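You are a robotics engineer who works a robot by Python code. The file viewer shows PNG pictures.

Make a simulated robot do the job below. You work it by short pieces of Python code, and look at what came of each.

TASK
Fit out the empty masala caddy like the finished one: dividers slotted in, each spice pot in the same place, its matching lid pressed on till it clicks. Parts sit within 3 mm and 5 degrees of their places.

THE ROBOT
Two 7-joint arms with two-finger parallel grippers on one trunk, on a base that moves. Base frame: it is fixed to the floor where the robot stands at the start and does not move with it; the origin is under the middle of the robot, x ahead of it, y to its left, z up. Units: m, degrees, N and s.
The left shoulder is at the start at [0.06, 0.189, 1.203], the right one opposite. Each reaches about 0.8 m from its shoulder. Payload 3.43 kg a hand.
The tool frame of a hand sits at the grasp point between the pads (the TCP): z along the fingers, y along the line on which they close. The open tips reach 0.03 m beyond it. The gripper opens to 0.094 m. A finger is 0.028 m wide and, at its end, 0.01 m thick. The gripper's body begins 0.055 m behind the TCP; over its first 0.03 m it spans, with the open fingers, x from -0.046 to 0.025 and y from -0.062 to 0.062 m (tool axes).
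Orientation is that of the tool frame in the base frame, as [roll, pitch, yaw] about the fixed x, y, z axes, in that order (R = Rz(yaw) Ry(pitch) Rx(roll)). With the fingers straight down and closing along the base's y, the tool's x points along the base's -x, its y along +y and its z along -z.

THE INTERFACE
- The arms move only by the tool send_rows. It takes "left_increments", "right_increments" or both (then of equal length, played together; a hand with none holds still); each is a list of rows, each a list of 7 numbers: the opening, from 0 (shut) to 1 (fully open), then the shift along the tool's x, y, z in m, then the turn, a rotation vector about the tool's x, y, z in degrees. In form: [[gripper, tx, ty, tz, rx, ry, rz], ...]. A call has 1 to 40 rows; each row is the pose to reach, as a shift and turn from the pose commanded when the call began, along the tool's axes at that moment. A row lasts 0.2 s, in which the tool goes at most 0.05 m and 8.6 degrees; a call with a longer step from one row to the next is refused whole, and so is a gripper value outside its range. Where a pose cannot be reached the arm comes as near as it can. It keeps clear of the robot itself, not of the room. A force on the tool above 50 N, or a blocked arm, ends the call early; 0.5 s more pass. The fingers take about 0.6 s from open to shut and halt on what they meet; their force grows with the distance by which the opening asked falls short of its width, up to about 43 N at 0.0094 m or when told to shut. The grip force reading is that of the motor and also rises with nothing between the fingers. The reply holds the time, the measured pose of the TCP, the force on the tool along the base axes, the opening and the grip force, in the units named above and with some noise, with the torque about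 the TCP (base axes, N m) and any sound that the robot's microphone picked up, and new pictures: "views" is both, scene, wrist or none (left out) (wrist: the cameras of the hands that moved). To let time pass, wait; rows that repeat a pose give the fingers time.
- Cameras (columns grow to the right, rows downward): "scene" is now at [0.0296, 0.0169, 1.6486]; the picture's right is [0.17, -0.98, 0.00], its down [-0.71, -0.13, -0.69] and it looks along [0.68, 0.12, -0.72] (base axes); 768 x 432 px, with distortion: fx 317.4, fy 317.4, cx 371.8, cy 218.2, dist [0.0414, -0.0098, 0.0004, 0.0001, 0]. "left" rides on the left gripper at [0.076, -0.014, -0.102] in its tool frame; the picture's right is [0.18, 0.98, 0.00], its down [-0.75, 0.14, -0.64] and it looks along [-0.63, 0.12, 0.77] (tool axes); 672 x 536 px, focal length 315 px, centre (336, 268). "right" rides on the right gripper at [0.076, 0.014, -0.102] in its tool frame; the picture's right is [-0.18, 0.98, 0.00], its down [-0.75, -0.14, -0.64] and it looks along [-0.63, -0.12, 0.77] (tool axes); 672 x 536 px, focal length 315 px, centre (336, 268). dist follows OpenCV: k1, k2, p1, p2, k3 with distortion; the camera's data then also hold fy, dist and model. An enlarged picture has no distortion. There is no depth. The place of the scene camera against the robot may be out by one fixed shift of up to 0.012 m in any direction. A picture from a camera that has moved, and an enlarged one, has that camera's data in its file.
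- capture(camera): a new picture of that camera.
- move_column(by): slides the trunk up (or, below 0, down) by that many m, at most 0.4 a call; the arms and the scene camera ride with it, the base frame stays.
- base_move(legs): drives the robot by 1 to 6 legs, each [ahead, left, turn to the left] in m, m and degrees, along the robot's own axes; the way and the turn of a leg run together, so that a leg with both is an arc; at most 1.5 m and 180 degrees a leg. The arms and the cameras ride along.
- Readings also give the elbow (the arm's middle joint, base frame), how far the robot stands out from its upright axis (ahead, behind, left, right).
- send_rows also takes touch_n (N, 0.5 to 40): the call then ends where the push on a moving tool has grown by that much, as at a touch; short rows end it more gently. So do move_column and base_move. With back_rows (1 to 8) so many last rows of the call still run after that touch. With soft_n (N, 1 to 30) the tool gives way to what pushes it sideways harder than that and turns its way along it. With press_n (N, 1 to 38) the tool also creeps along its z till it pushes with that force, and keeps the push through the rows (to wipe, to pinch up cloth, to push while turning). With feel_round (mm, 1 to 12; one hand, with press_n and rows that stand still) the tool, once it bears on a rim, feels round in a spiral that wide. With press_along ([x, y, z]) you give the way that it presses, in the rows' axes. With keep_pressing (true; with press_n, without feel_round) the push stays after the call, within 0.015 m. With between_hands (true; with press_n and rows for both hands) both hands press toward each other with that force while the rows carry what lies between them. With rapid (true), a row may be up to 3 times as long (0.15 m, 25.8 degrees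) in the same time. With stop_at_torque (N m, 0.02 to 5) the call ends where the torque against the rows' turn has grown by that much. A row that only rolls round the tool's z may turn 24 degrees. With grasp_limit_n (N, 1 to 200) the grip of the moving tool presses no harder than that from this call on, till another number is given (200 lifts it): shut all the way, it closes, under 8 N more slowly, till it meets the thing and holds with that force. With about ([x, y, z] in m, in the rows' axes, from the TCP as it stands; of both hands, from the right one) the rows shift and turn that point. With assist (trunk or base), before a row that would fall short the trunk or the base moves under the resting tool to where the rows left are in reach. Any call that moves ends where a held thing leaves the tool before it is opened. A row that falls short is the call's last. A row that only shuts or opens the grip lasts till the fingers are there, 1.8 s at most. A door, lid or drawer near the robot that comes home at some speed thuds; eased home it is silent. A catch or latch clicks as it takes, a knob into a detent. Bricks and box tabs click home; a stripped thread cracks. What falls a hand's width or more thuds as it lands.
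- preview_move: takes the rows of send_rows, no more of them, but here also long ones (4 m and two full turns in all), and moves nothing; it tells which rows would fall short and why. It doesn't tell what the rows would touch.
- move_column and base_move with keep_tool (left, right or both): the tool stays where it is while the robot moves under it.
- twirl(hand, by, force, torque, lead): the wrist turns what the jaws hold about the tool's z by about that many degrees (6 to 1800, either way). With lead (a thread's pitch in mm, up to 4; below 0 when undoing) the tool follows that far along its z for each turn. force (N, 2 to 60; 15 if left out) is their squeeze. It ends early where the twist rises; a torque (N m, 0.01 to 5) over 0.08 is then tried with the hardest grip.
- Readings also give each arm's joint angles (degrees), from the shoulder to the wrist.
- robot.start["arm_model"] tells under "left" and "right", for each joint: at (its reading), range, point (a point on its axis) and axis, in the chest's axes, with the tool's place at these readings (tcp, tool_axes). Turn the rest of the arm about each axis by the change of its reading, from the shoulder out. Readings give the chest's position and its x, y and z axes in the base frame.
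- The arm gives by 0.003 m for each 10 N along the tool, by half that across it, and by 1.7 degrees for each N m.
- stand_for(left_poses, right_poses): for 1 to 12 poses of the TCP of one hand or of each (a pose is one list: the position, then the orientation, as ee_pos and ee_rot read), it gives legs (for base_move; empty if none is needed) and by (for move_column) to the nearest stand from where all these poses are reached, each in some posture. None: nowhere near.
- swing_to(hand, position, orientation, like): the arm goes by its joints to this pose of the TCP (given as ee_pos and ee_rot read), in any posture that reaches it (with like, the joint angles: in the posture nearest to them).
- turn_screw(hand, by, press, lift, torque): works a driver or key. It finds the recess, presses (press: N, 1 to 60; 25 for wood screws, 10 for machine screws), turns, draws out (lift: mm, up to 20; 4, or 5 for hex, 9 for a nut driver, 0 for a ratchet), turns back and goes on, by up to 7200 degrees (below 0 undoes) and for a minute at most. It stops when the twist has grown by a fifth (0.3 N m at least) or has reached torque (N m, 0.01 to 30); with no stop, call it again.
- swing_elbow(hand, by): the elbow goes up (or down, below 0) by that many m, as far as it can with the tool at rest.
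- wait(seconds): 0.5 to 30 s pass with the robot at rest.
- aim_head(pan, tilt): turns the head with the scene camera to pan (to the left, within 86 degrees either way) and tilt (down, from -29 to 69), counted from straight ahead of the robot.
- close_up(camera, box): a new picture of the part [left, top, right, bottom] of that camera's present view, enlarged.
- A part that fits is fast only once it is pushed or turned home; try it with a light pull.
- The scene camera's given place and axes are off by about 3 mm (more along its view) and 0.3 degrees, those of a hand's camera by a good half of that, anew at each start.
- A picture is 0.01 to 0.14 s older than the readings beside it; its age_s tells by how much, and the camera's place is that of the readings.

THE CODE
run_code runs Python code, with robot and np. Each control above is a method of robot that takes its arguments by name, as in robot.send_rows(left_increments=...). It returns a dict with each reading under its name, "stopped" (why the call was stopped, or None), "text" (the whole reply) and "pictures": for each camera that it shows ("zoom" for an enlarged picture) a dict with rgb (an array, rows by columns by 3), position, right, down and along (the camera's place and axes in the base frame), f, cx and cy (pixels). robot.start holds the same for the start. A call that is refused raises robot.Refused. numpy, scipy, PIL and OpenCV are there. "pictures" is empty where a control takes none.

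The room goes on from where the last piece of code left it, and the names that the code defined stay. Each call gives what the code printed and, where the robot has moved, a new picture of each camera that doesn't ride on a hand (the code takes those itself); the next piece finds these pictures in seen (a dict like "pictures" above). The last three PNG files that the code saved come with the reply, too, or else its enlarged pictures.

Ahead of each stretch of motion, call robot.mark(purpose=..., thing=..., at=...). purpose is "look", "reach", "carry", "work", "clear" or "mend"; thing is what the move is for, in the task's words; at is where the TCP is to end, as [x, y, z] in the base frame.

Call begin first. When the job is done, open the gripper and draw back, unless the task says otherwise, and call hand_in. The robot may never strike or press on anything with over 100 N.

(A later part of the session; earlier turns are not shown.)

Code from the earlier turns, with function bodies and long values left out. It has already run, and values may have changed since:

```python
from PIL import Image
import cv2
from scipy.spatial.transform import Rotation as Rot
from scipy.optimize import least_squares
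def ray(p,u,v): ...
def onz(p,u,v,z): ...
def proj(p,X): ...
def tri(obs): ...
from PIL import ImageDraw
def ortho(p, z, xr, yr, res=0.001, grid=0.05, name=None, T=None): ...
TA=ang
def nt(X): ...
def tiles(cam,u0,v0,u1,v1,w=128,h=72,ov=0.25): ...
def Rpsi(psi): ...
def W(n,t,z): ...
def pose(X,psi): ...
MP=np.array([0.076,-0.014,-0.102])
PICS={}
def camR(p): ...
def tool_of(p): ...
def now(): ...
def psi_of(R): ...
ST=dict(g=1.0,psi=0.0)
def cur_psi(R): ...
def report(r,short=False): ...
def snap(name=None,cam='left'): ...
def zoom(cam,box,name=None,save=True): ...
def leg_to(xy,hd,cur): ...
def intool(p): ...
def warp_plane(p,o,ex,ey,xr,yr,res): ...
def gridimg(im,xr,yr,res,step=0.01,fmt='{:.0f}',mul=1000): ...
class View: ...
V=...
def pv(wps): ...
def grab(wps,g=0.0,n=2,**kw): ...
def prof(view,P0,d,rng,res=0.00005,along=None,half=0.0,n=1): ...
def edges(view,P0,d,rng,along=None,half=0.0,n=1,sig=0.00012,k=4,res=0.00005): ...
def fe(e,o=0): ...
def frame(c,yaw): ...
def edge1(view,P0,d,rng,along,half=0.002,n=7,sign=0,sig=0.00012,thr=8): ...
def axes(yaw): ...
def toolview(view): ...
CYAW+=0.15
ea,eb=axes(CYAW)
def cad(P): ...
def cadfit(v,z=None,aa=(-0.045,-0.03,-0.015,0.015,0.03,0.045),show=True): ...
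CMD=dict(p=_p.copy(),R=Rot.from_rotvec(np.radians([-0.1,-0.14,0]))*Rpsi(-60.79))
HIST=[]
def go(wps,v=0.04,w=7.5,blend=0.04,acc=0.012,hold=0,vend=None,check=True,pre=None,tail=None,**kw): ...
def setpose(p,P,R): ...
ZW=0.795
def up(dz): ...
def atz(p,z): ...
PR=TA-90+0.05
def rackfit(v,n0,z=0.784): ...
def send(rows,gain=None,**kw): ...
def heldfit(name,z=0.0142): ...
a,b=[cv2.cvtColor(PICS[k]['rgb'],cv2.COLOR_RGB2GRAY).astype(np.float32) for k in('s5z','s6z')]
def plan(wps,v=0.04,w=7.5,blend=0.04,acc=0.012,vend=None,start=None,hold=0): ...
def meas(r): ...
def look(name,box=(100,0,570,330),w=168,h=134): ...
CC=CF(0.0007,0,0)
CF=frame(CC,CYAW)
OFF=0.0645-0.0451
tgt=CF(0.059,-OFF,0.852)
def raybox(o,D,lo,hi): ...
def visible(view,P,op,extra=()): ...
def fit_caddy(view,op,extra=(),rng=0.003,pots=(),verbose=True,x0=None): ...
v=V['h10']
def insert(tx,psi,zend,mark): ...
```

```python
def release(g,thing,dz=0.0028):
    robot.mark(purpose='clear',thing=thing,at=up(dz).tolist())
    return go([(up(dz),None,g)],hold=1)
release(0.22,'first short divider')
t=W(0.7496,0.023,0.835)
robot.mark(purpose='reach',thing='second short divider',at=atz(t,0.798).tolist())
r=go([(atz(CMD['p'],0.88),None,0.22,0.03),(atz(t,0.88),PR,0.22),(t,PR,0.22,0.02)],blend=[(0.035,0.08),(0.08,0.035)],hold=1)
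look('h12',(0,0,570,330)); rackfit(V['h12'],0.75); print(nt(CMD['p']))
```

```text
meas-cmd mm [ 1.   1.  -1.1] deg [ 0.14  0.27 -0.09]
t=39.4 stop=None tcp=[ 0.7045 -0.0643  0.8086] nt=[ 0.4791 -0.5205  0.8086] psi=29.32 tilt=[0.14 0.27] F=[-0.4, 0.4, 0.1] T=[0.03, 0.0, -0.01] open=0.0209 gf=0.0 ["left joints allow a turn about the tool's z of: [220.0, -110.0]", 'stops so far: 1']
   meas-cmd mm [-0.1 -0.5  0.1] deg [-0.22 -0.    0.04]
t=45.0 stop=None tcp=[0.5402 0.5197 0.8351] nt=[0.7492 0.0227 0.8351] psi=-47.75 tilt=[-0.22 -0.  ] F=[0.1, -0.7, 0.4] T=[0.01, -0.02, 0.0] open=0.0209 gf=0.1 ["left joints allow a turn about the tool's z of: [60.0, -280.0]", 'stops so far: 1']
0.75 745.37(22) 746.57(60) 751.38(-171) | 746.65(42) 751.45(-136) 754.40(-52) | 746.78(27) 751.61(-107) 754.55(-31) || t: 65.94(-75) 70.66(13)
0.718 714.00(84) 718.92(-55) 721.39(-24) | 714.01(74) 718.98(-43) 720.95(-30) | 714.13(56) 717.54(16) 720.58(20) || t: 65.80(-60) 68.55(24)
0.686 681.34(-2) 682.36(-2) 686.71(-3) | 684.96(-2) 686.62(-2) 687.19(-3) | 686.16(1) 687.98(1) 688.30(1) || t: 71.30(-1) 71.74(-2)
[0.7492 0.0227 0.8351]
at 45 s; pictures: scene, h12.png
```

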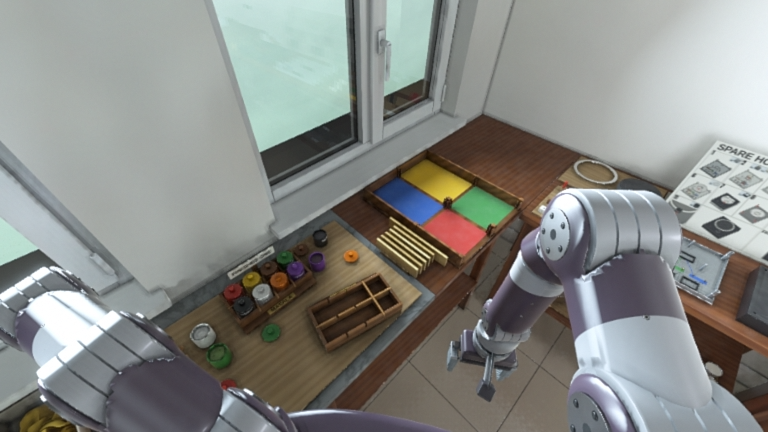

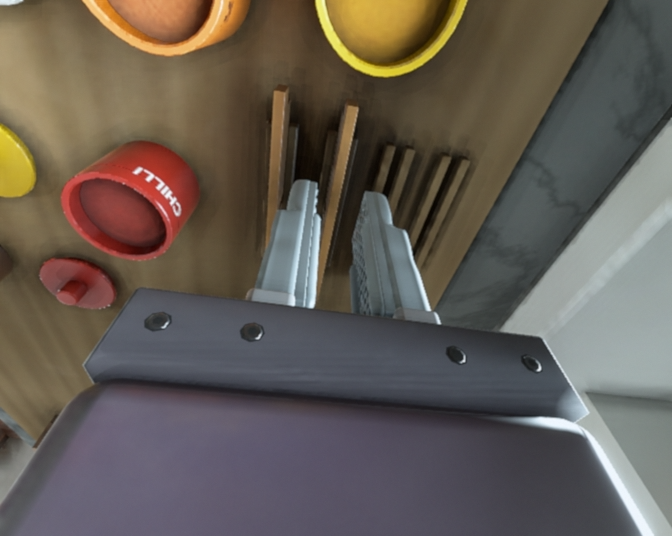

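```python
t=W(0.7487,0.023,0.798)
robot.mark(purpose='reach',thing='second short divider',at=t.tolist())
r=go([(t,-47.9,0.22)],v=0.012,acc=0.006,tail=[0.22,0,0])
look('h13',(0,0,570,330)); heldfit('h13'); rackfit(V['h13'],0.75)
assert 0.003<r['left_opening']<0.0055
tgt=CF(0.0,-0.0215,0.852)
robot.mark(purpose='carry',thing='second short divider',at=atz(tgt,0.809).tolist())
r=go([(atz(CMD['p'],0.895),None,0,0.03),(atz(tgt,0.895),CYAW+90,0),(tgt,CYAW+90,0,0.02)],blend=[(0.06,0.08),(0.08,0.035)],hold=1)
look('h14',(0,0,670,345)); print(cad(now()[0])); x=fit_caddy(V['h14'],0.005); heldfit('h14')
print(fe(edges(V['h14'],CF(0.0,-0.0605,ZW),ea,0.007,eb,0.002,9,k=5),0.0))
```

```text
meas-cmd mm [ 0.5  0.6 -1.3] deg [-0.21  0.22  0.12]
t=47.1 stop=None tcp=[0.5401 0.5201 0.7967] nt=[0.7494 0.0231 0.7967] psi=-47.78 tilt=[-0.21  0.22] F=[-0.1, 0.4, -0.3] T=[0.02, 0.02, 0.02] open=0.0038 gf=43.5 ["left joints allow a turn about the tool's z of: [60.0, -280.0]", 'stops so far: 1']
0.038 -4.46(80) -1.90(64) 2.50(22) 2.90(-197)
0.03 -4.38(32) -3.79(40) -1.88(65) 2.89(-185)
0.02 -2.18(-17) -1.88(45) 2.50(18) 2.89(-142)
end 43.00(-91) 46.56(-22) 46.96(16)
0.75 747.29(63) 751.63(20) 752.02(-199) | 747.32(42) 752.03(-113) 752.54(19) | 746.35(16) 748.88(-43) 752.91(18) || t: 66.54(-91) 71.67(14)
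0.718 713.89(-17) 715.34(89) 720.25(-57) | 713.75(62) 715.37(79) 720.29(-56) | 715.49(61) 720.40(-46) 722.70(-20) || t: 66.58(-41) 69.99(15)
0.686 681.89(-2) 685.01(-2) 685.65(-2) | 681.23(-2) 687.02(-2) 690.19(-2) | 682.28(1) 683.10(1) 683.84(1) || t: 60.49(2) 68.92(-1)
   meas-cmd mm [ 1.8  0.7 -1.6] deg [ 0.38  0.   -0.31]
t=52.3 stop=None tcp=[ 0.6757 -0.0142  0.8504] nt=[ 0.4913 -0.4641  0.8504] psi=28.99 tilt=[ 0.38 -0.  ] F=[0.2, -0.7, -0.4] T=[0.01, 0.01, 0.0] open=0.0038 gf=43.4 ["left joints allow a turn about the tool's z of: [220.0, -120.0]", 'stops so far: 1']
[  0.2465 -19.5693 850.4268]
caddy da,db,dyaw,dz [-0.68  1.11  0.11 -0.16] n 40 39 inliers 79 med 0.1
0.038 -4.52(114) -3.36(17) -2.10(-37) 2.94(-65)
0.03 -4.53(105) -4.12(-12) -2.09(-46) 2.95(-53)
0.02 -3.77(-19) -2.87(22) -2.08(-39) 2.91(-27)
end 42.86(17) 46.40(-55) 46.68(32)
-5.12(-5) -3.75(-14) -2.55(-22) 1.97(25) 3.06(41)
at 52 s; pictures: scene, h13.png, h14.png
```

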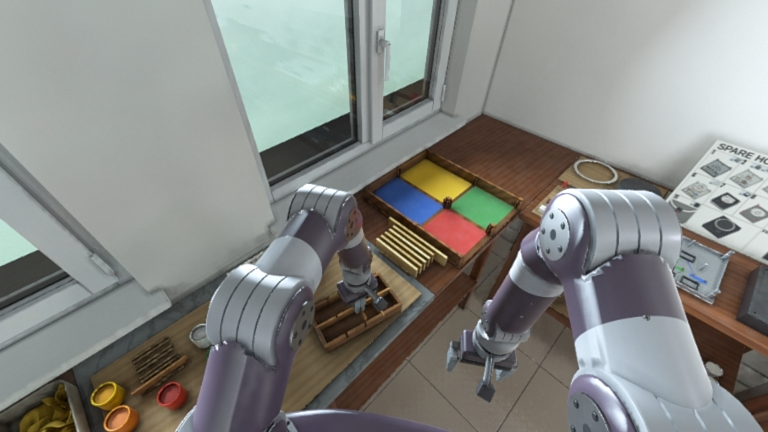

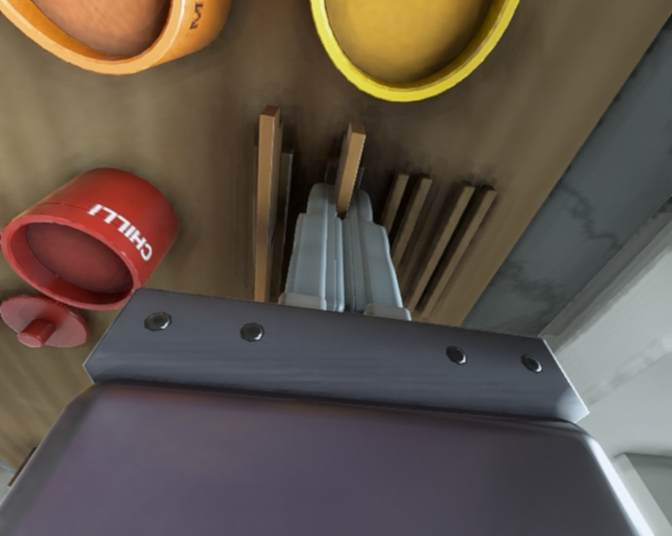

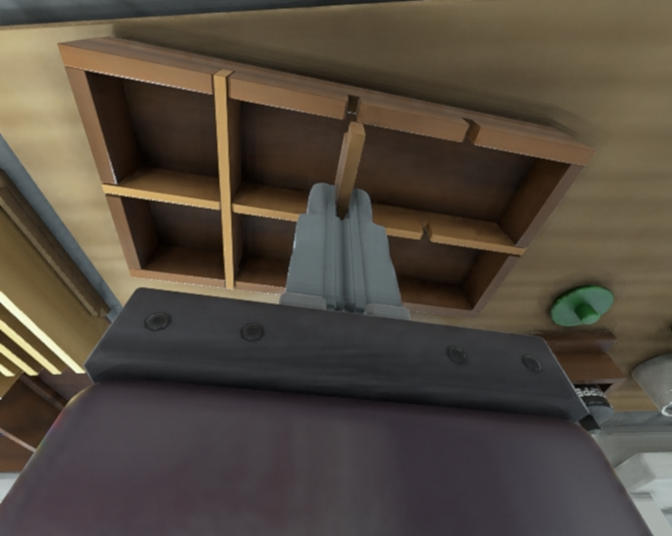

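```python
V['h14'].p.insert(0,zoom('left',[560,320,672,440],'h14w'))
r=insert(CF(-0.0001,-0.0202,0),CYAW+90.1,0.808,'second short divider')
print(cad(now()[0]))
look('h15',(0,0,670,345)); fit_caddy(V['h15'],0.005);
```

```text
meas-cmd mm [-0.6 -2.1  2.9] deg [-0.2  -0.32 -0.13]
t=55.1 stop=None tcp=[ 0.6744 -0.0164  0.8084] nt=[ 0.489  -0.4648  0.8084] psi=29.40 tilt=[-0.2  -0.31] F=[-1.8, -0.1, 9.3] T=[-0.01, 0.11, 0.0] open=0.0038 gf=43.5 ["left joints allow a turn about the tool's z of: [220.0, -120.0]", 'stops so far: 1']
[  1.4509 -21.7299 808.3522]
caddy da,db,dyaw,dz [ 1.5  -0.01  0.11  0.33] n 22 32 inliers 51 med 0.09
at 55 s; pictures: scene, h14w.png, h15.png
```

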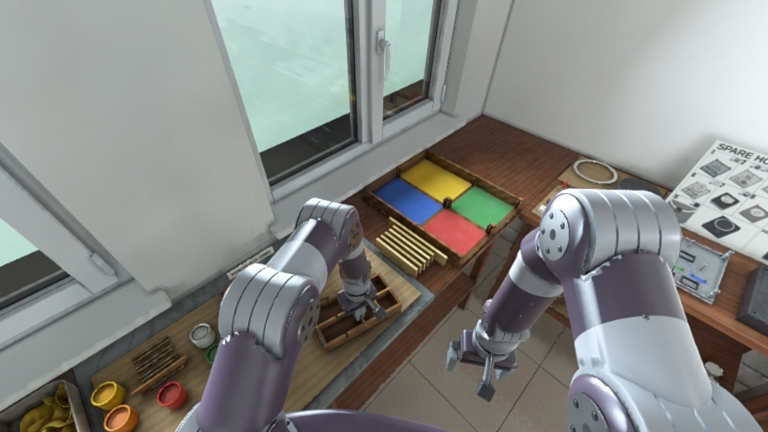

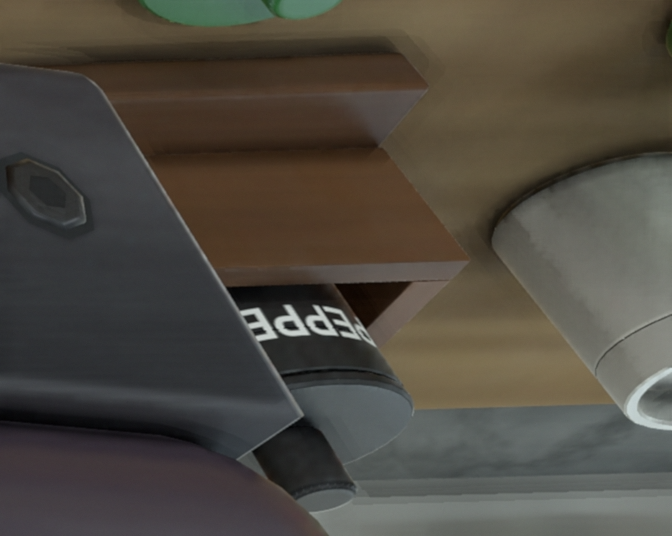

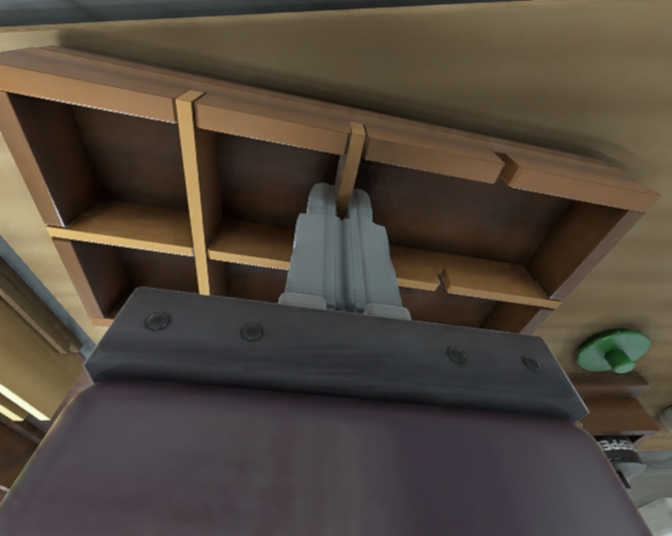

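```python
release(0.22,'second short divider')
t=W(0.7175,0.023,0.835)
robot.mark(purpose='reach',thing='third short divider',at=atz(t,0.798).tolist())
r=go([(atz(CMD['p'],0.88),None,0.22,0.03),(atz(t,0.88),PR,0.22),(t,PR,0.22,0.02)],blend=[(0.035,0.08),(0.08,0.035)],hold=1)
look('h16',(0,0,570,330)); rackfit(V['h16'],0.718); print(nt(CMD['p']))
```

```text
meas-cmd mm [-1.5  0.2 -1.1] deg [-0.19 -0.19 -0.  ]
t=55.6 stop=None tcp=[ 0.6735 -0.0141  0.8072] nt=[ 0.4898 -0.4625  0.8072] psi=29.53 tilt=[-0.19 -0.19] F=[0.5, -0.4, 0.5] T=[0.01, -0.01, -0.03] open=0.0211 gf=0.1 ["left joints allow a turn about the tool's z of: [220.0, -120.0]", 'stops so far: 1']
   meas-cmd mm [-1.4 -1.3 -0.4] deg [-0.05 -0.22  0.03]
t=60.7 stop=None tcp=[0.515  0.4974 0.8346] nt=[0.7156 0.023  0.8346] psi=-47.76 tilt=[-0.05 -0.22] F=[-0.3, -0.3, -0.3] T=[0.0, 0.02, 0.01] open=0.0211 gf=0.1 ["left joints allow a turn about the tool's z of: [60.0, -280.0]", 'stops so far: 1']
0.718 713.46(55) 715.94(71) 720.67(-93) | 714.24(43) 716.01(51) 720.73(-64) | 714.43(29) 716.13(45) 720.88(-72) || t: 66.62(-78) 69.33(37)
0.686 683.11(-2) 689.65(-2) 690.74(-3) | 683.48(-3) 687.73(-2) 689.76(-2) | 684.01(21) 684.33(22) 687.08(25) || t: 68.12(1) 71.27(-1)
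0.654 654.55(-1) 655.44(-1) 656.80(-1) | 653.89(-2) 655.23(-2) 655.53(-2) | 656.75(-3) 657.90(6) 658.80(5) || t: 60.13(-2) 68.63(-3)
[0.7156 0.023  0.8346]
at 61 s; pictures: scene, h16.png
```

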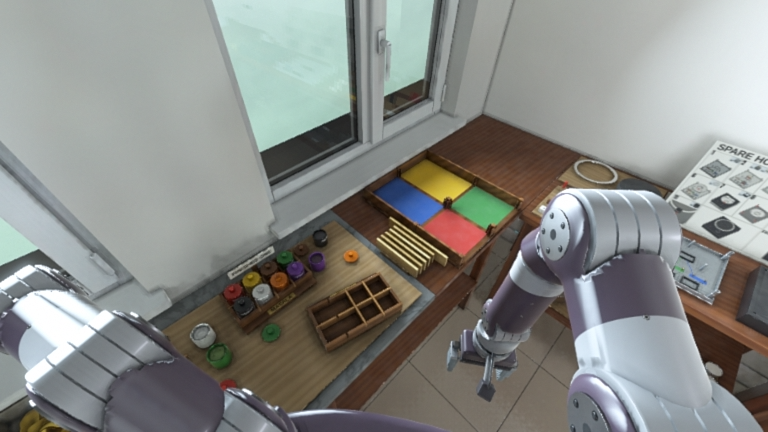

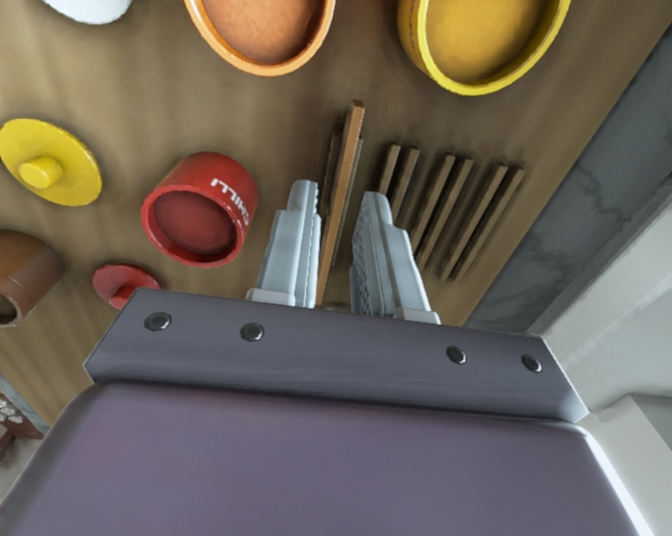

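```python
t=W(0.718,0.023,0.798)
robot.mark(purpose='reach',thing='third short divider',at=t.tolist())
r=go([(atz(t,0.82),-47.9,0.22),(t,-47.9,0.22)],v=0.012,acc=0.006,blend=0.01,tail=[0.22,0,0])
look('h17',(0,0,570,330)); heldfit('h17')
assert 0.003<r['left_opening']<0.0055
tgt=CF(-0.059,-0.0215,0.852)
robot.mark(purpose='carry',thing='third short divider',at=atz(tgt,0.809).tolist())
r=go([(atz(CMD['p'],0.895),None,0,0.03),(atz(tgt,0.895),CYAW+90,0),(tgt,CYAW+90,0,0.02)],blend=[(0.06,0.08),(0.08,0.035)],hold=1)
look('h18',(0,0,670,345)); print(cad(now()[0])); x=fit_caddy(V['h18'],0.005); heldfit('h18')
print(fe(edges(V['h18'],CF(-0.059,-0.0605,ZW),ea,0.007,eb,0.002,9,k=5),-0.059))
V['h18'].p.insert(0,zoom('left',[540,250,672,440],'h18w'))
```

```text
meas-cmd mm [-1.7 -0.   1.2] deg [-0.11 -0.07  0.19]
t=63.1 stop=None tcp=[0.5151 0.4989 0.7992] nt=[0.7167 0.0241 0.7992] psi=-47.71 tilt=[-0.11 -0.07] F=[0.1, -0.5, -0.8] T=[0.05, -0.04, 0.03] open=0.0038 gf=42.9 ["left joints allow a turn about the tool's z of: [60.0, -280.0]", 'stops so far: 1']
0.038 -4.59(71) -2.05(73) 2.31(22) 2.67(-105)
0.03 -4.13(42) -2.05(74) 2.67(-84) 4.60(27)
0.02 -2.88(20) -2.04(57) 2.30(20) 2.67(-99)
end 42.99(-79) 46.53(35) 48.18(10)
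   meas-cmd mm [-0.2 -0.3 -4.2] deg [-0.04  0.06 -0.11]
t=68.0 stop=None tcp=[0.6448 0.0362 0.8478] nt=[ 0.5023 -0.4059  0.8478] psi=29.20 tilt=[-0.04  0.06] F=[0.0, -0.5, 0.1] T=[0.02, 0.0, 0.01] open=0.0038 gf=42.6 ["left joints allow a turn about the tool's z of: [210.0, -130.0]", 'stops so far: 1']
[-58.8731 -21.794  847.8033]
caddy da,db,dyaw,dz [0.64 0.17 0.09 0.67] n 17 34 inliers 49 med 0.1
0.038 -4.62(141) -3.82(-17) -2.33(-32) 2.72(-66)
0.03 -4.63(129) -2.31(-46) -1.79(-7) 2.73(-52)
0.02 -3.76(-16) -2.89(19) -2.30(-24) 2.61(18)
end 42.87(15) 46.43(-50) 48.06(11)
-61.34(8) -60.43(-23) -59.25(-6) -55.59(29) -54.46(50)
at 68 s; pictures: scene, h17.png, h18.png, h18w.png
```

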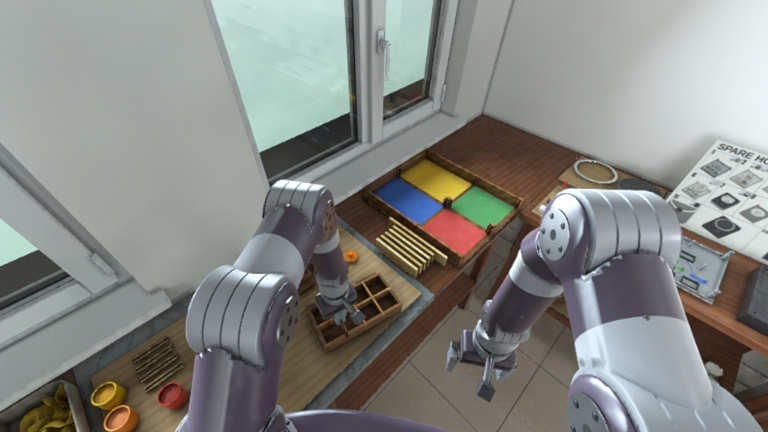

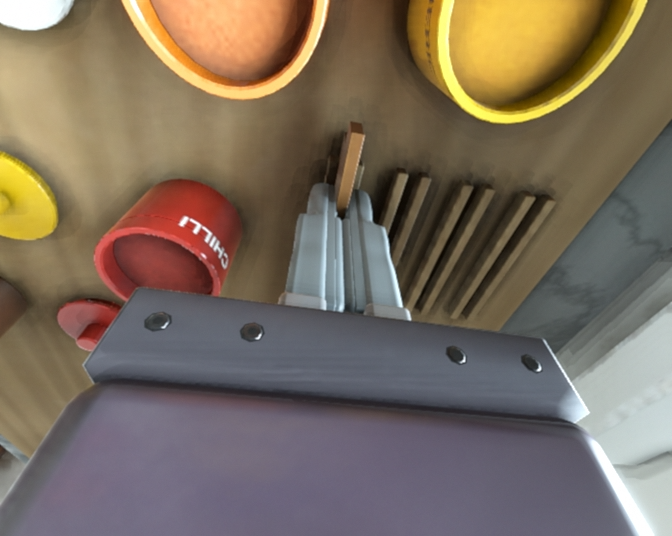

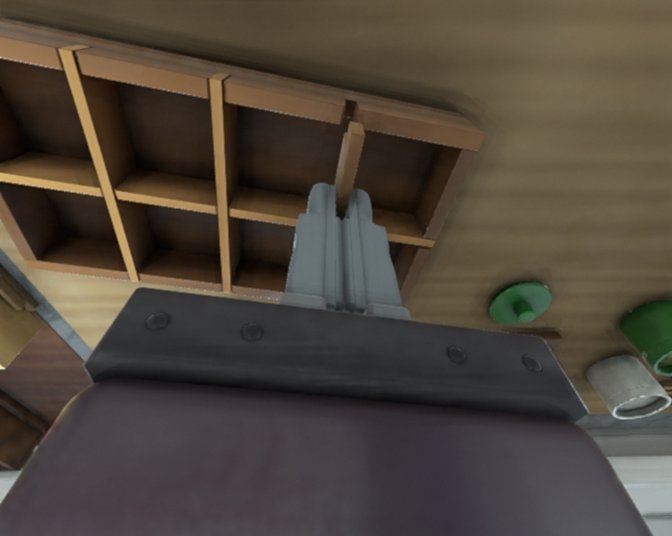

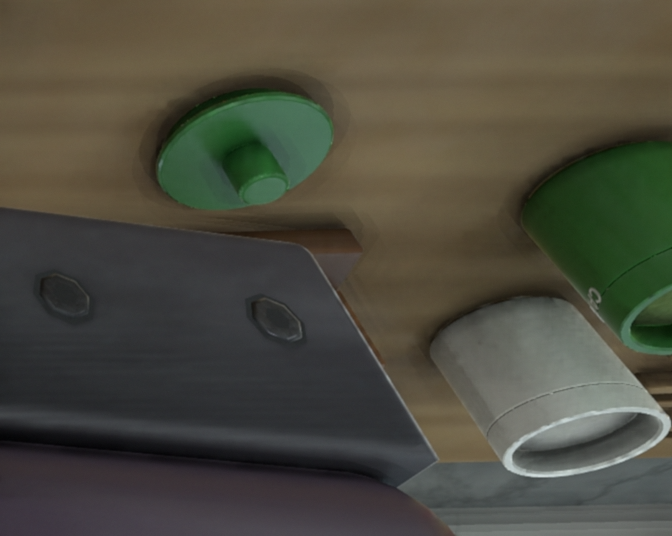

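```python
r=insert(CF(-0.0580,-0.0214,0),CYAW+90.1,0.8105,'third short divider')
print(cad(now()[0]))
look('h19',(0,0,670,345)); fit_caddy(V['h19'],0.005);
V['h19'].p.insert(0,zoom('left',[540,250,672,440],'h19w',save=False))
zoom('scene',[290,215,390,290],'s19z');
```

```text
meas-cmd mm [ 2.2  2.  16.6] deg [ 0.3  -0.41  0.12]
t=70.3 stop=stopped in row 9 (left hand): the force on the tool changed by as much as was asked; the commanded pose now lies on the row's line, as far along as the tool got tcp=[0.6478 0.0376 0.8246] nt=[ 0.5055 -0.4069  0.8246] psi=29.57 tilt=[ 0.3  -0.41] F=[-0.1, 0.2, 4.1] T=[0.02, -0.02, 0.02] open=0.0038 gf=43.1 ["left joints allow a turn about the tool's z of: [210.0, -130.0]", 'stops so far: 1', "stopped in row 9 (left hand): the force on the tool changed by as much as was asked; the commanded pose now lies on the row's line, as far along as the tool got"]
[-58.6203 -18.4915 824.5856]
caddy da,db,dyaw,dz [-2.41  2.41  0.17 -1.71] n 11 23 inliers 34 med 0.07
at 70 s; pictures: scene, h19.png, s19z.png
```

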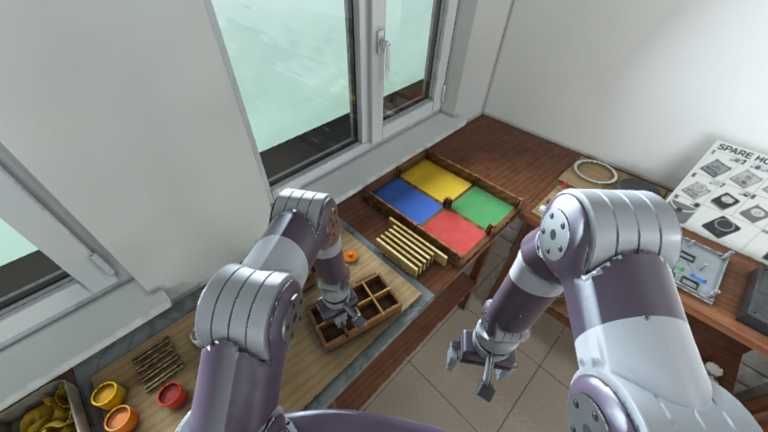

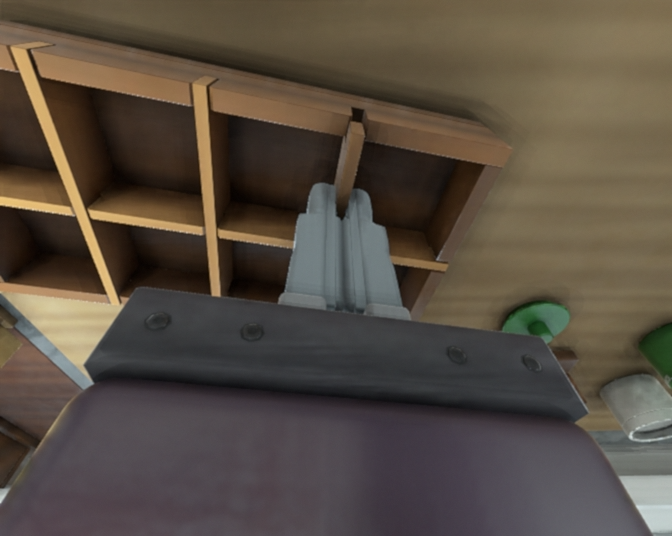

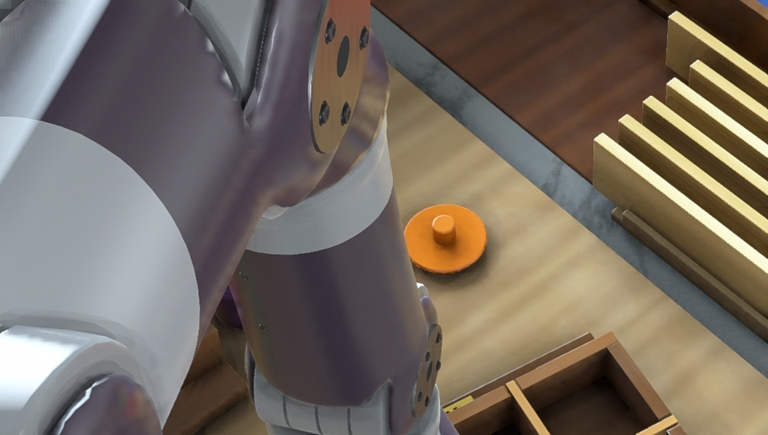

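```python
print(fe(edges(V['h19'],CF(-0.061,-0.0605,ZW-0.0017),ea,0.007,eb,0.002,9,k=5),-0.061))
heldfit('h19')
Image.fromarray(V['h19'].top(ZW-0.0017,CC,CYAW,(-0.135,0.02),(-0.08,0.03),0.00015,gain=1.5)).save('cad.png')
print(HIST[-2][4]['text'],HIST[-1][4]['text'],sep='\n\n')
a=V['s3'].top(0.807,CC,CYAW,(0.07,0.15),(-0.06,0.09),0.0002,grid=False)
sv=View(tiles('scene',340,255,420,340),'scene'); b=sv.top(0.807,CC,CYAW,(0.07,0.15),(-0.06,0.09),0.0002,grid=False)
Image.fromarray(np.hstack([gridimg(a,(0.07,0.15),(-0.09,0.06),0.0002),gridimg(b,(0.07,0.15),(-0.09,0.06),0.0002)])).save('cmp.png')
```

```text
-62.81(19) -61.08(-22) -56.92(22) -56.41(-36) -55.84(48)
0.038 -4.64(106) -3.57(37) -2.36(-31) 2.70(-92)
0.03 -4.64(114) -3.96(13) -2.33(-42) 2.70(-85)
0.02 -3.75(-15) -2.88(20) -2.30(-22) 2.60(17)
end 42.98(12) 45.72(-9) 46.49(-106)
time_s: 68.0
left_ee_pos: [0.6453, 0.0368, 0.847]
left_ee_rot: [179.9, -0.1, -150.8]
left_wrist_force: [0.0, -0.5, 0.1]
left_wrist_torque: [0.02, 0.0, 0.01]
left_opening: 0.0038
left_grip_force: 42.6
left_joint angles: [-1.3, 43.7, 35.8, 90.8, 0.7, 9.6, 41.5]
left_elbow: [0.5661, 0.0549, 1.3154]
right_ee_pos: [0.4797, -0.2727, 0.9344]
right_ee_rot: [-180.0, -0.2, 168.4]
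right_wrist_force: [-1.2, 0.7, -0.2]
right_wrist_torque: [-0.02, -0.02, 0.0]
right_opening: 0.0939
right_grip_force: 0.0
right_joint angles: [-7.4, 21.1, 36.5, 120.4, -1.1, 2.0, 8.5]
right_elbow: [0.434, -0.2686, 1.4105]
left joints allow a turn about the tool's z of: [210.0, -130.0]
trunk travel left (down, up): [-0.775, 0.215]
robot x, y, heading: [0.2025, -0.0574, -11.5]
stands out: [0.464, 0.248, 0.257, 0.262]
chest position: [0.2069, -0.0565, 1.2045]
chest axes: [[0.9794, -0.2018, -0.0017], [0.2018, 0.9794, -0.0001], [0.0017, -0.0003, 1.0]]
head pan, tilt: [10.0, 45.9]
stops so far: 1

time_s: 70.3
left_ee_pos: [0.648, 0.0372, 0.8223]
left_ee_rot: [180.0, 0.5, -150.4]
left_wrist_force: [-0.1, 0.2, 4.1]
left_wrist_torque: [0.02, -0.02, 0.02]
left_opening: 0.0038
left_grip_force: 43.1
left_joint angles: [-1.5, 48.3, 36.2, 87.2, -2.1, 8.1, 44.7]
left_elbow: [0.5744, 0.0514, 1.2894]
right_ee_pos: [0.4795, -0.2726, 0.9345]
right_ee_rot: [-180.0, -0.2, 168.4]
right_wrist_force: [0.9, -0.2, -0.3]
right_wrist_torque: [-0.01, -0.01, 0.01]
right_opening: 0.0939
right_grip_force: 0.1
right_joint angles: [-7.4, 21.1, 36.5, 120.4, -1.1, 2.1, 8.5]
right_elbow: [0.434, -0.2686, 1.4105]
left joints allow a turn about the tool's z of: [210.0, -130.0]
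trunk travel left (down, up): [-0.778, 0.212]
robot x, y, heading: [0.2025, -0.0574, -11.5]
stands out: [0.466, 0.248, 0.257, 0.262]
chest position: [0.2047, -0.0567, 1.2034]
chest axes: [[0.9794, -0.2017, -0.0011], [0.2017, 0.9794, -0.0001], [0.0011, -0.0002, 1.0]]
head pan, tilt: [10.0, 45.9]
stops so far: 1
stopped in row 9 (left hand): the force on the tool changed by as much as was asked; the commanded pose now lies on the row's line, as far along as the tool got
at 70 s; pictures: cad.png, cmp.png
```

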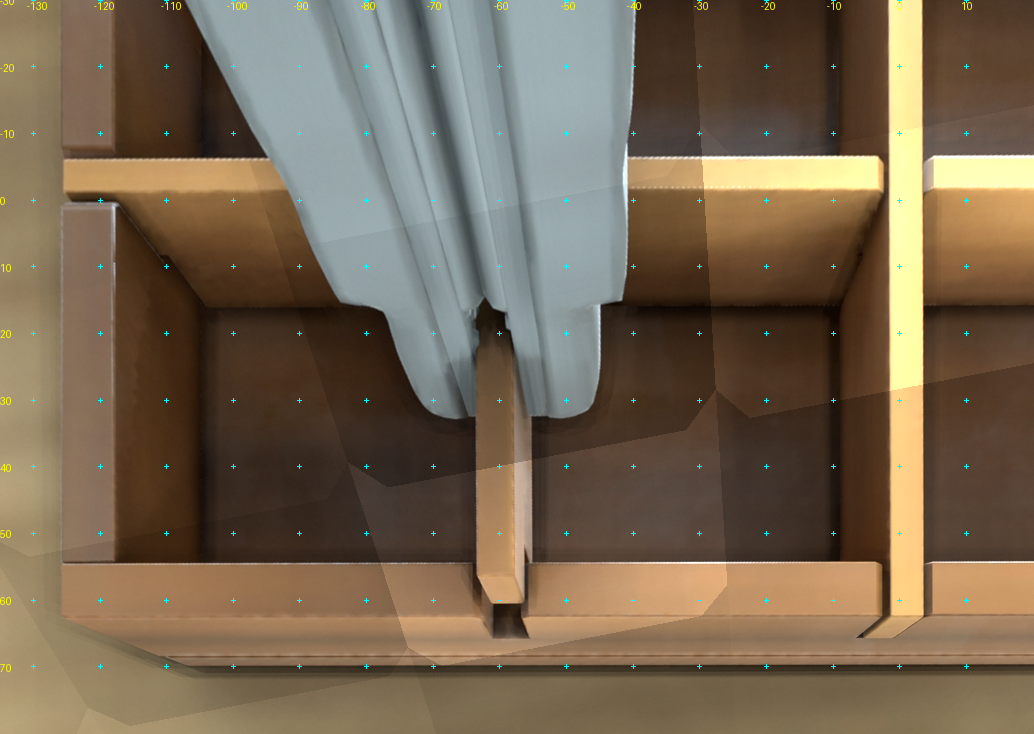

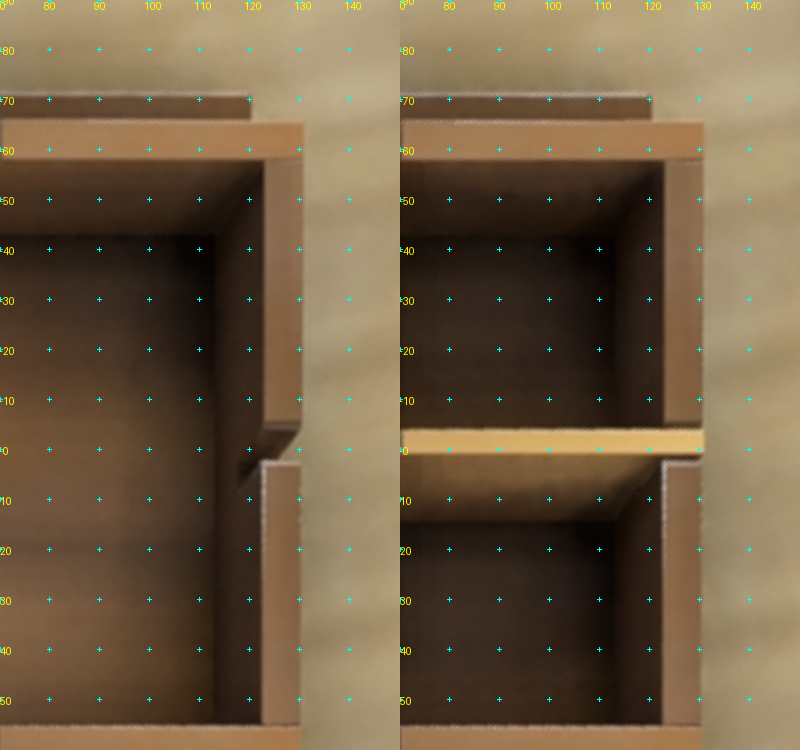

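```python
x=fit_caddy(V['h19'],0.005,x0=[0,1.1,0,2.0],rng=0.0015)
p=CMD['p'].copy(); c=p-0.0021*eb-0.0003*ea
robot.mark(purpose='mend',thing='third short divider',at=atz(c,0.811).tolist())
r=go([(atz((p+c)/2,p[2]+0.002),None,0),(atz(c,p[2]+0.001),None,0),(atz(c,0.808),None,0)],v=0.004,acc=0.003,blend=0.001,hold=3,touch_n=14)
print(cad(now()[0]))
look('h20',(0,0,670,345)); fit_caddy(V['h20'],0.005);
```

```text
caddy da,db,dyaw,dz [-2.42  2.42  0.17 -1.73] n 11 23 inliers 34 med 0.07
   meas-cmd mm [-1.9 -0.2  1.2] deg [-0.02  0.03  0.02]
t=72.2 stop=None tcp=[0.644  0.0366 0.8092] nt=[ 0.5019 -0.4051  0.8092] psi=29.53 tilt=[-0.02  0.03] F=[-0.9, 0.8, 11.6] T=[0.08, 0.0, 0.02] open=0.0038 gf=43.2 ["left joints allow a turn about the tool's z of: [210.0, -130.0]", 'stops so far: 1']
[-59.6167 -22.3384 809.2495]
caddy da,db,dyaw,dz [-2.72  1.33  0.4  -3.62] n 11 23 inliers 34 med 0.06
at 72 s; pictures: scene, h20.png
```

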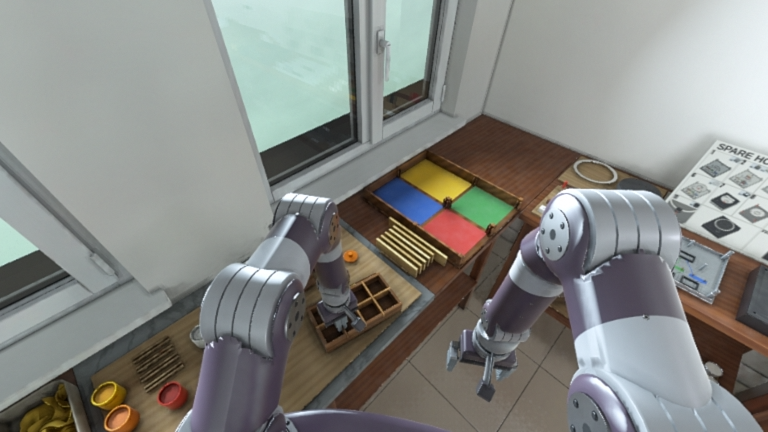

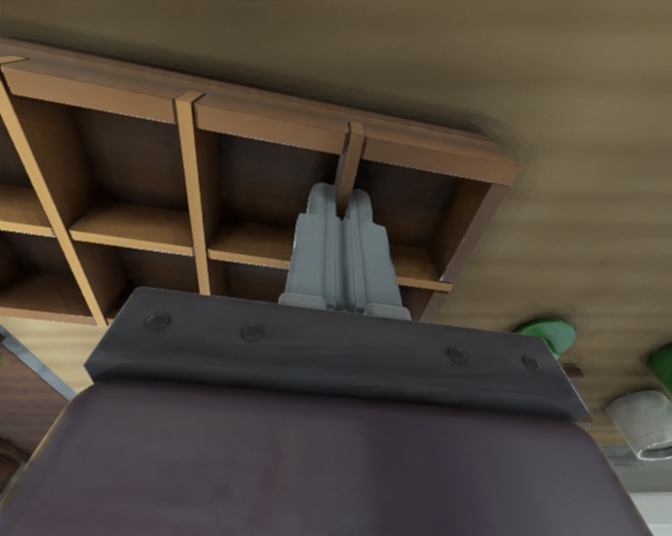

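```python
OPEN=dict(h0=.094,h1=.0246,h2=.0246,h3=.0212,h4=.005,h5=.005,h6=.005,h7=.005,h8_raw=.0203,h9_raw=.005,h10=.005,h11=.005,h12=.021,h13=.005,h14=.005,h15=.005,h16=.021,h17=.005,h18=.005,h19=.005,h20=.005)
def circ_pts(view,c,z,rad,rng,op,angs,sig=0.0002,thr=8,sign=0,extra=(),pick=None):
    out=[]
    for th in angs:
        d=np.array([np.cos(th),np.sin(th),0]);al=np.array([-d[1],d[0],0]);P=atz(c,z)+rad*d
        if not visible(view,[P+d*rng,P-d*rng],op,extra).all(): continue
        e=edge1(view,P,d,rng,al,0.0008,5,sign=sign,sig=sig,thr=thr)
        if e: out.append(P+d*e[0])
    return np.array(out)
def fitc(P,c0,r0,fix=False,fs=0.2):
    f=lambda x:np.r_[(np.linalg.norm(P[:,:2]-x[:2]/1000,axis=1)*1000-x[2]),(x[2]-r0*1000)*(30 if fix else 0.02)]
    o=least_squares(f,np.r_[np.array(c0[:2])*1000,r0*1000],loss='soft_l1',f_scale=fs)
    o=least_squares(f,o.x,loss='cauchy',f_scale=fs)
    rr=f(o.x)[:-1]; return o.x/1000,(abs(rr)<0.35).sum(),len(rr)
def hough(view,c,z,rads,op,rng=0.008,res=0.0003,rs=(1.0,),extra=()):
    m=max(rads)*max(rs)+rng+0.002
    xs=np.arange(-m,m,res);X,Y=np.meshgrid(xs,xs)
    P=np.stack([c[0]+X,c[1]+Y,np.full(X.shape,z)],-1)
    one=View([view.p[-1]],view.kind) if view.kind=='left' else view
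    im=one.sample(P); vis=visible(view,P.reshape(-1,3),op,extra).reshape(X.shape)&(im.sum(-1)>0)
    vis=cv2.erode(vis.astype(np.uint8),np.ones((7,7)))
    im=cv2.GaussianBlur(im,(0,0),1.0); gx=cv2.Sobel(im,cv2.CV_32F,1,0)/8;gy=cv2.Sobel(im,cv2.CV_32F,0,1)/8
    k=int(rng/res); n0=len(xs)//2; best=(-1,)
    for sc in rs:
        acc=np.zeros((2*k+1,2*k+1))
        for th in np.radians(np.arange(0,360,5)):
            g=np.minimum(np.linalg.norm(gx*np.cos(th)+gy*np.sin(th),axis=-1),12)*vis
            for rad in rads:
                i=int(round((rad*sc*np.sin(th)+m)/res));j=int(round((rad*sc*np.cos(th)+m)/res)); acc+=g[i-k:i+k+1,j-k:j+k+1]
        i,j=np.unravel_index(acc.argmax(),acc.shape)
        if acc.max()>best[0]: best=(acc.max(),np.array([c[0]+(j-k)*res,c[1]+(i-k)*res,z]),sc)
    return best[1],best[2]
POT={k:W(*v,0) for k,v in dict(red=(0.651,-0.002),white=(0.742,-0.114),green=(0.659,-0.12),brown=(0.512,-0.082),orange=(0.682,0.0975),yellow=(0.76,0.10)).items()}
ims=[]
for k,vs in dict(red=['h0','h8_raw','h12','h16'],yellow=['h1','h12','h16','h17'],orange=['h0','h1','h16','h17']).items():
    ims.append(np.hstack([V[v].top(0.795,POT[k],TA-90,(-0.036,0.036),(-0.036,0.036),0.0002,gain=1.2) for v in vs]))
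Image.fromarray(np.vstack(ims)).save('pots.png')
```

```text
at 72 s; pictures: pots.png
```

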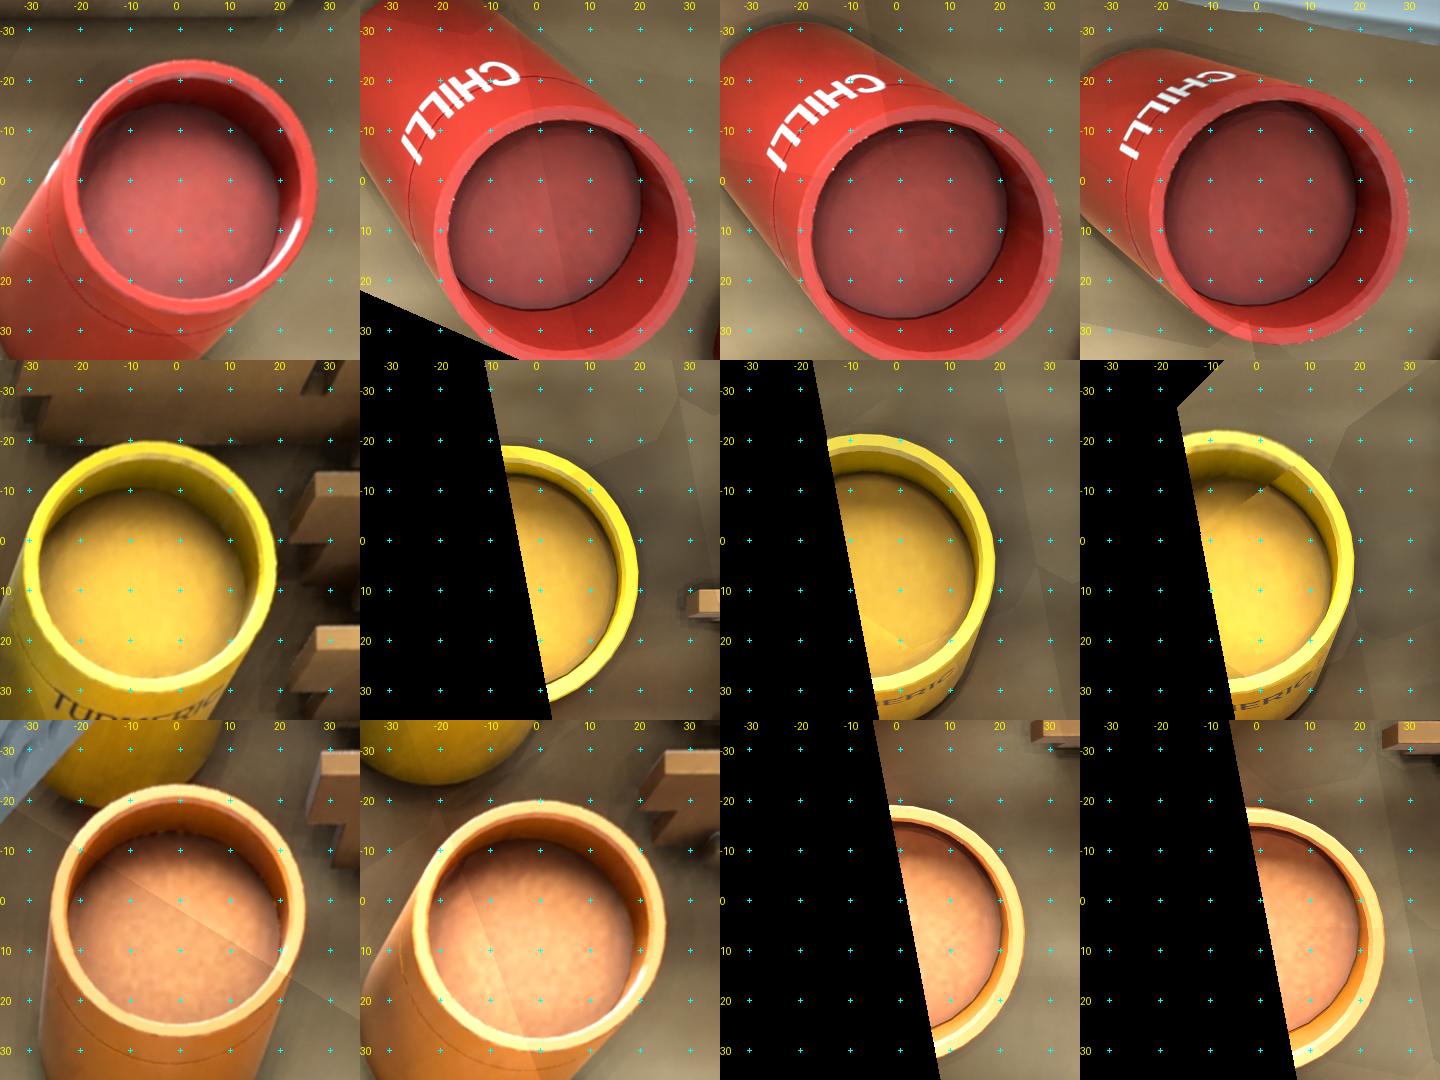

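```python
ANG=np.radians(np.arange(0,360,6))
def rim(view,c,z,op,R=0.025,rng=0.007,rads=(0.025,0.022),extra=()):
    c1,sc=hough(view,c,z,rads,op,rng=rng,rs=(0.98,1.0,1.02),extra=extra)
    P=circ_pts(view,c1,z,R*sc,0.0012,op,ANG,extra=extra,thr=6)
    x,ni,n=fitc(P,c1,R*sc)
    return np.array([x[0],x[1],z]),x[2],ni,n
OBS={}
for k,vs in dict(red=['h0','h8_raw','h12','h13','h16'],yellow=['h1','h12','h13','h16','h17'],orange=['h0','h1','h16','h17'],white=['h2','h18'],green=['h2','h0','h3'],brown=['h2','h0']).items():
    A=np.zeros((3,3));b=np.zeros(3)
    c0=POT[k]+(W(-0.005,0.004,0) if k in('yellow','orange') else 0)
    for v in vs:
        try: c,R,ni,n=rim(V[v],c0,0.8005,OPEN[v])
        except Exception as e: print(k,v,'fail');continue
        cam=np.array(V[v].p[-1]['position']); print(k,v,nt(c)*1000,round(R*1000,2),ni,n,'cam',nt(cam))
        if ni>15: OBS.setdefault(k,[]).append((cam,c,R))
for k,o in OBS.items():
    def f(x):
        out=[]
        for cam,c,R in o:
            s=(x[2]-cam[2])/(c[2]-cam[2]); out+=list(((cam+(c-cam)*s)[:2]-x[:2])/0.001)+[(R*s-x[3])/0.00015]
        return np.r_[out,(x[2]-0.8005)/0.01]
    s=least_squares(f,np.r_[o[0][1],0.025],loss='soft_l1'); print(k,nt(s.x[:3])*1000,s.x[3]*1000)
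```

```text
red h0 [646.6902  -1.3754 800.5   ] 24.89 58 60 cam [0.464  0.1455 1.1152]
red h8_raw [644.476  -2.594 800.5  ] 25.3 50 51 cam [0.766  0.1047 0.9389]
red h12 [643.3277  -3.672  800.5   ] 25.41 56 60 cam [0.7353 0.099  0.9369]
red h13 [645.2618  -1.8508 800.5   ] 24.85 22 25 cam [0.7359 0.0991 0.8988]
red h16 [646.4035  -1.665  800.5   ] 24.97 47 53 cam [0.7013 0.0993 0.9363]
yellow h1 [751.0336 107.9029 800.5   ] 24.69 58 60 cam [0.5009 0.2272 1.1635]
yellow h12 [752.0226 106.4383 800.5   ] 25.23 27 27 cam [0.7353 0.099  0.9369]
yellow h13 [752.9726 106.5469 800.5   ] 24.92 27 27 cam [0.7359 0.0991 0.8988]
yellow h16 [753.4602 106.566  800.5   ] 24.69 32 32 cam [0.7013 0.0993 0.9363]
yellow h17 [752.9686 107.1238 800.5   ] 24.79 32 32 cam [0.7026 0.1003 0.901 ]
orange h0 [676.3358  98.7516 800.5   ] 24.81 59 60 cam [0.464  0.1455 1.1152]
orange h1 [674.352  99.703 800.5  ] 24.77 58 60 cam [0.5009 0.2272 1.1635]
orange h16 [676.1698  98.7059 800.5   ] 24.91 27 27 cam [0.7013 0.0993 0.9363]
orange h17 [675.1641  99.4049 800.5   ] 25.24 27 27 cam [0.7026 0.1003 0.901 ]
white h2 [ 741.0812 -113.3123  800.5   ] 24.97 56 60 cam [ 0.6503 -0.0569  1.1639]
white h18 fail
green h2 [ 658.7901 -121.0689  800.5   ] 24.94 55 60 cam [ 0.6503 -0.0569  1.1639]
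green h0 [ 659.558  -121.6487  800.5   ] 24.94 27 29 cam [0.464  0.1455 1.1152]
green h3 fail
brown h2 [508.408  -78.4544 800.5   ] 25.01 26 29 cam [ 0.6503 -0.0569  1.1639]
brown h0 [503.7917 -77.238  800.5   ] 22.58 5 10 cam [0.464  0.1455 1.1152]
red [645.9549  -1.1254 801.7173] 24.84370270710194
yellow [752.467  106.788  801.0081] 24.720175262719497
orange [675.3986  99.2034 801.8267] 24.72389031493858
white [ 741.0812 -113.3123  800.5   ] 24.971177496897784
green [ 658.8465 -120.8377  801.5163] 24.867245846828084
brown [508.408  -78.4544 800.5   ] 25.012950148791212
at 72 s; pictures: none, as the robot has not moved
```

```python
RP=0.0248;ZR=0.8015
POT.update({k:W(v[0]/1000,v[1]/1000,ZR) for k,v in dict(red=(646,-1.1),yellow=(752.5,106.8),orange=(675.4,99.2),white=(740.9,-113.2),green=(658.8,-120.8),brown=(508.8,-78.4)).items()})
def unwrap(view,c,ztop,op=None,h=0.056,res=0.0003,R=RP,th0=-180,th1=180,gain=1.3,label=''):
    th=np.radians(np.arange(th0,th1,np.degrees(res/R))); zs=np.arange(ztop+0.003,ztop-h,-res)
    T,Zz=np.meshgrid(th,zs); D=np.stack([np.cos(T),np.sin(T),0*T],-1); P=np.array([c[0],c[1],0])+R*D; P[...,2]=Zz
    cam=np.array(view.p[-1]['position'])+view.dp; d=cam-P; ok=((d*D).sum(-1)/np.linalg.norm(d[...,:2],axis=-1))>0.03
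    im=np.clip(view.sample(P)*gain,0,255)*ok[...,None]
    I=Image.fromarray(im.astype(np.uint8));dr=ImageDraw.Draw(I)
    for a in range(int(np.ceil(th0/10)*10),int(th1),10):
        u=np.radians(a-th0)*R/res; dr.line([(u,0),(u,8 if a%30 else 14)],fill=(0,255,255))
        if a%30==0: dr.text((u-8,14),str(a),fill=(255,255,0))
    dr.text((2,I.size[1]-12),label,fill=(255,255,255))
    return np.array(I)
def potc(v,k,op=None):
    c,R,ni,n=rim(V[v],POT[k],ZR,OPEN[v] if op is None else op); return c if ni>15 else POT[k]
rows=[]
for k,vs in dict(red=['h8_raw','h0'],yellow=['h1','h0'],orange=['h8_raw','h13'],green=['h18','h3'],white=['h18','h3'],brown=['h16','h0']).items():
    rows.append(np.hstack([unwrap(V[v],POT[k],ZR,label=k+' '+v,res=0.00025) for v in vs]))
Image.fromarray(np.vstack(rows)).save('lab.png')
```

```text
at 72 s; pictures: lab.png
```

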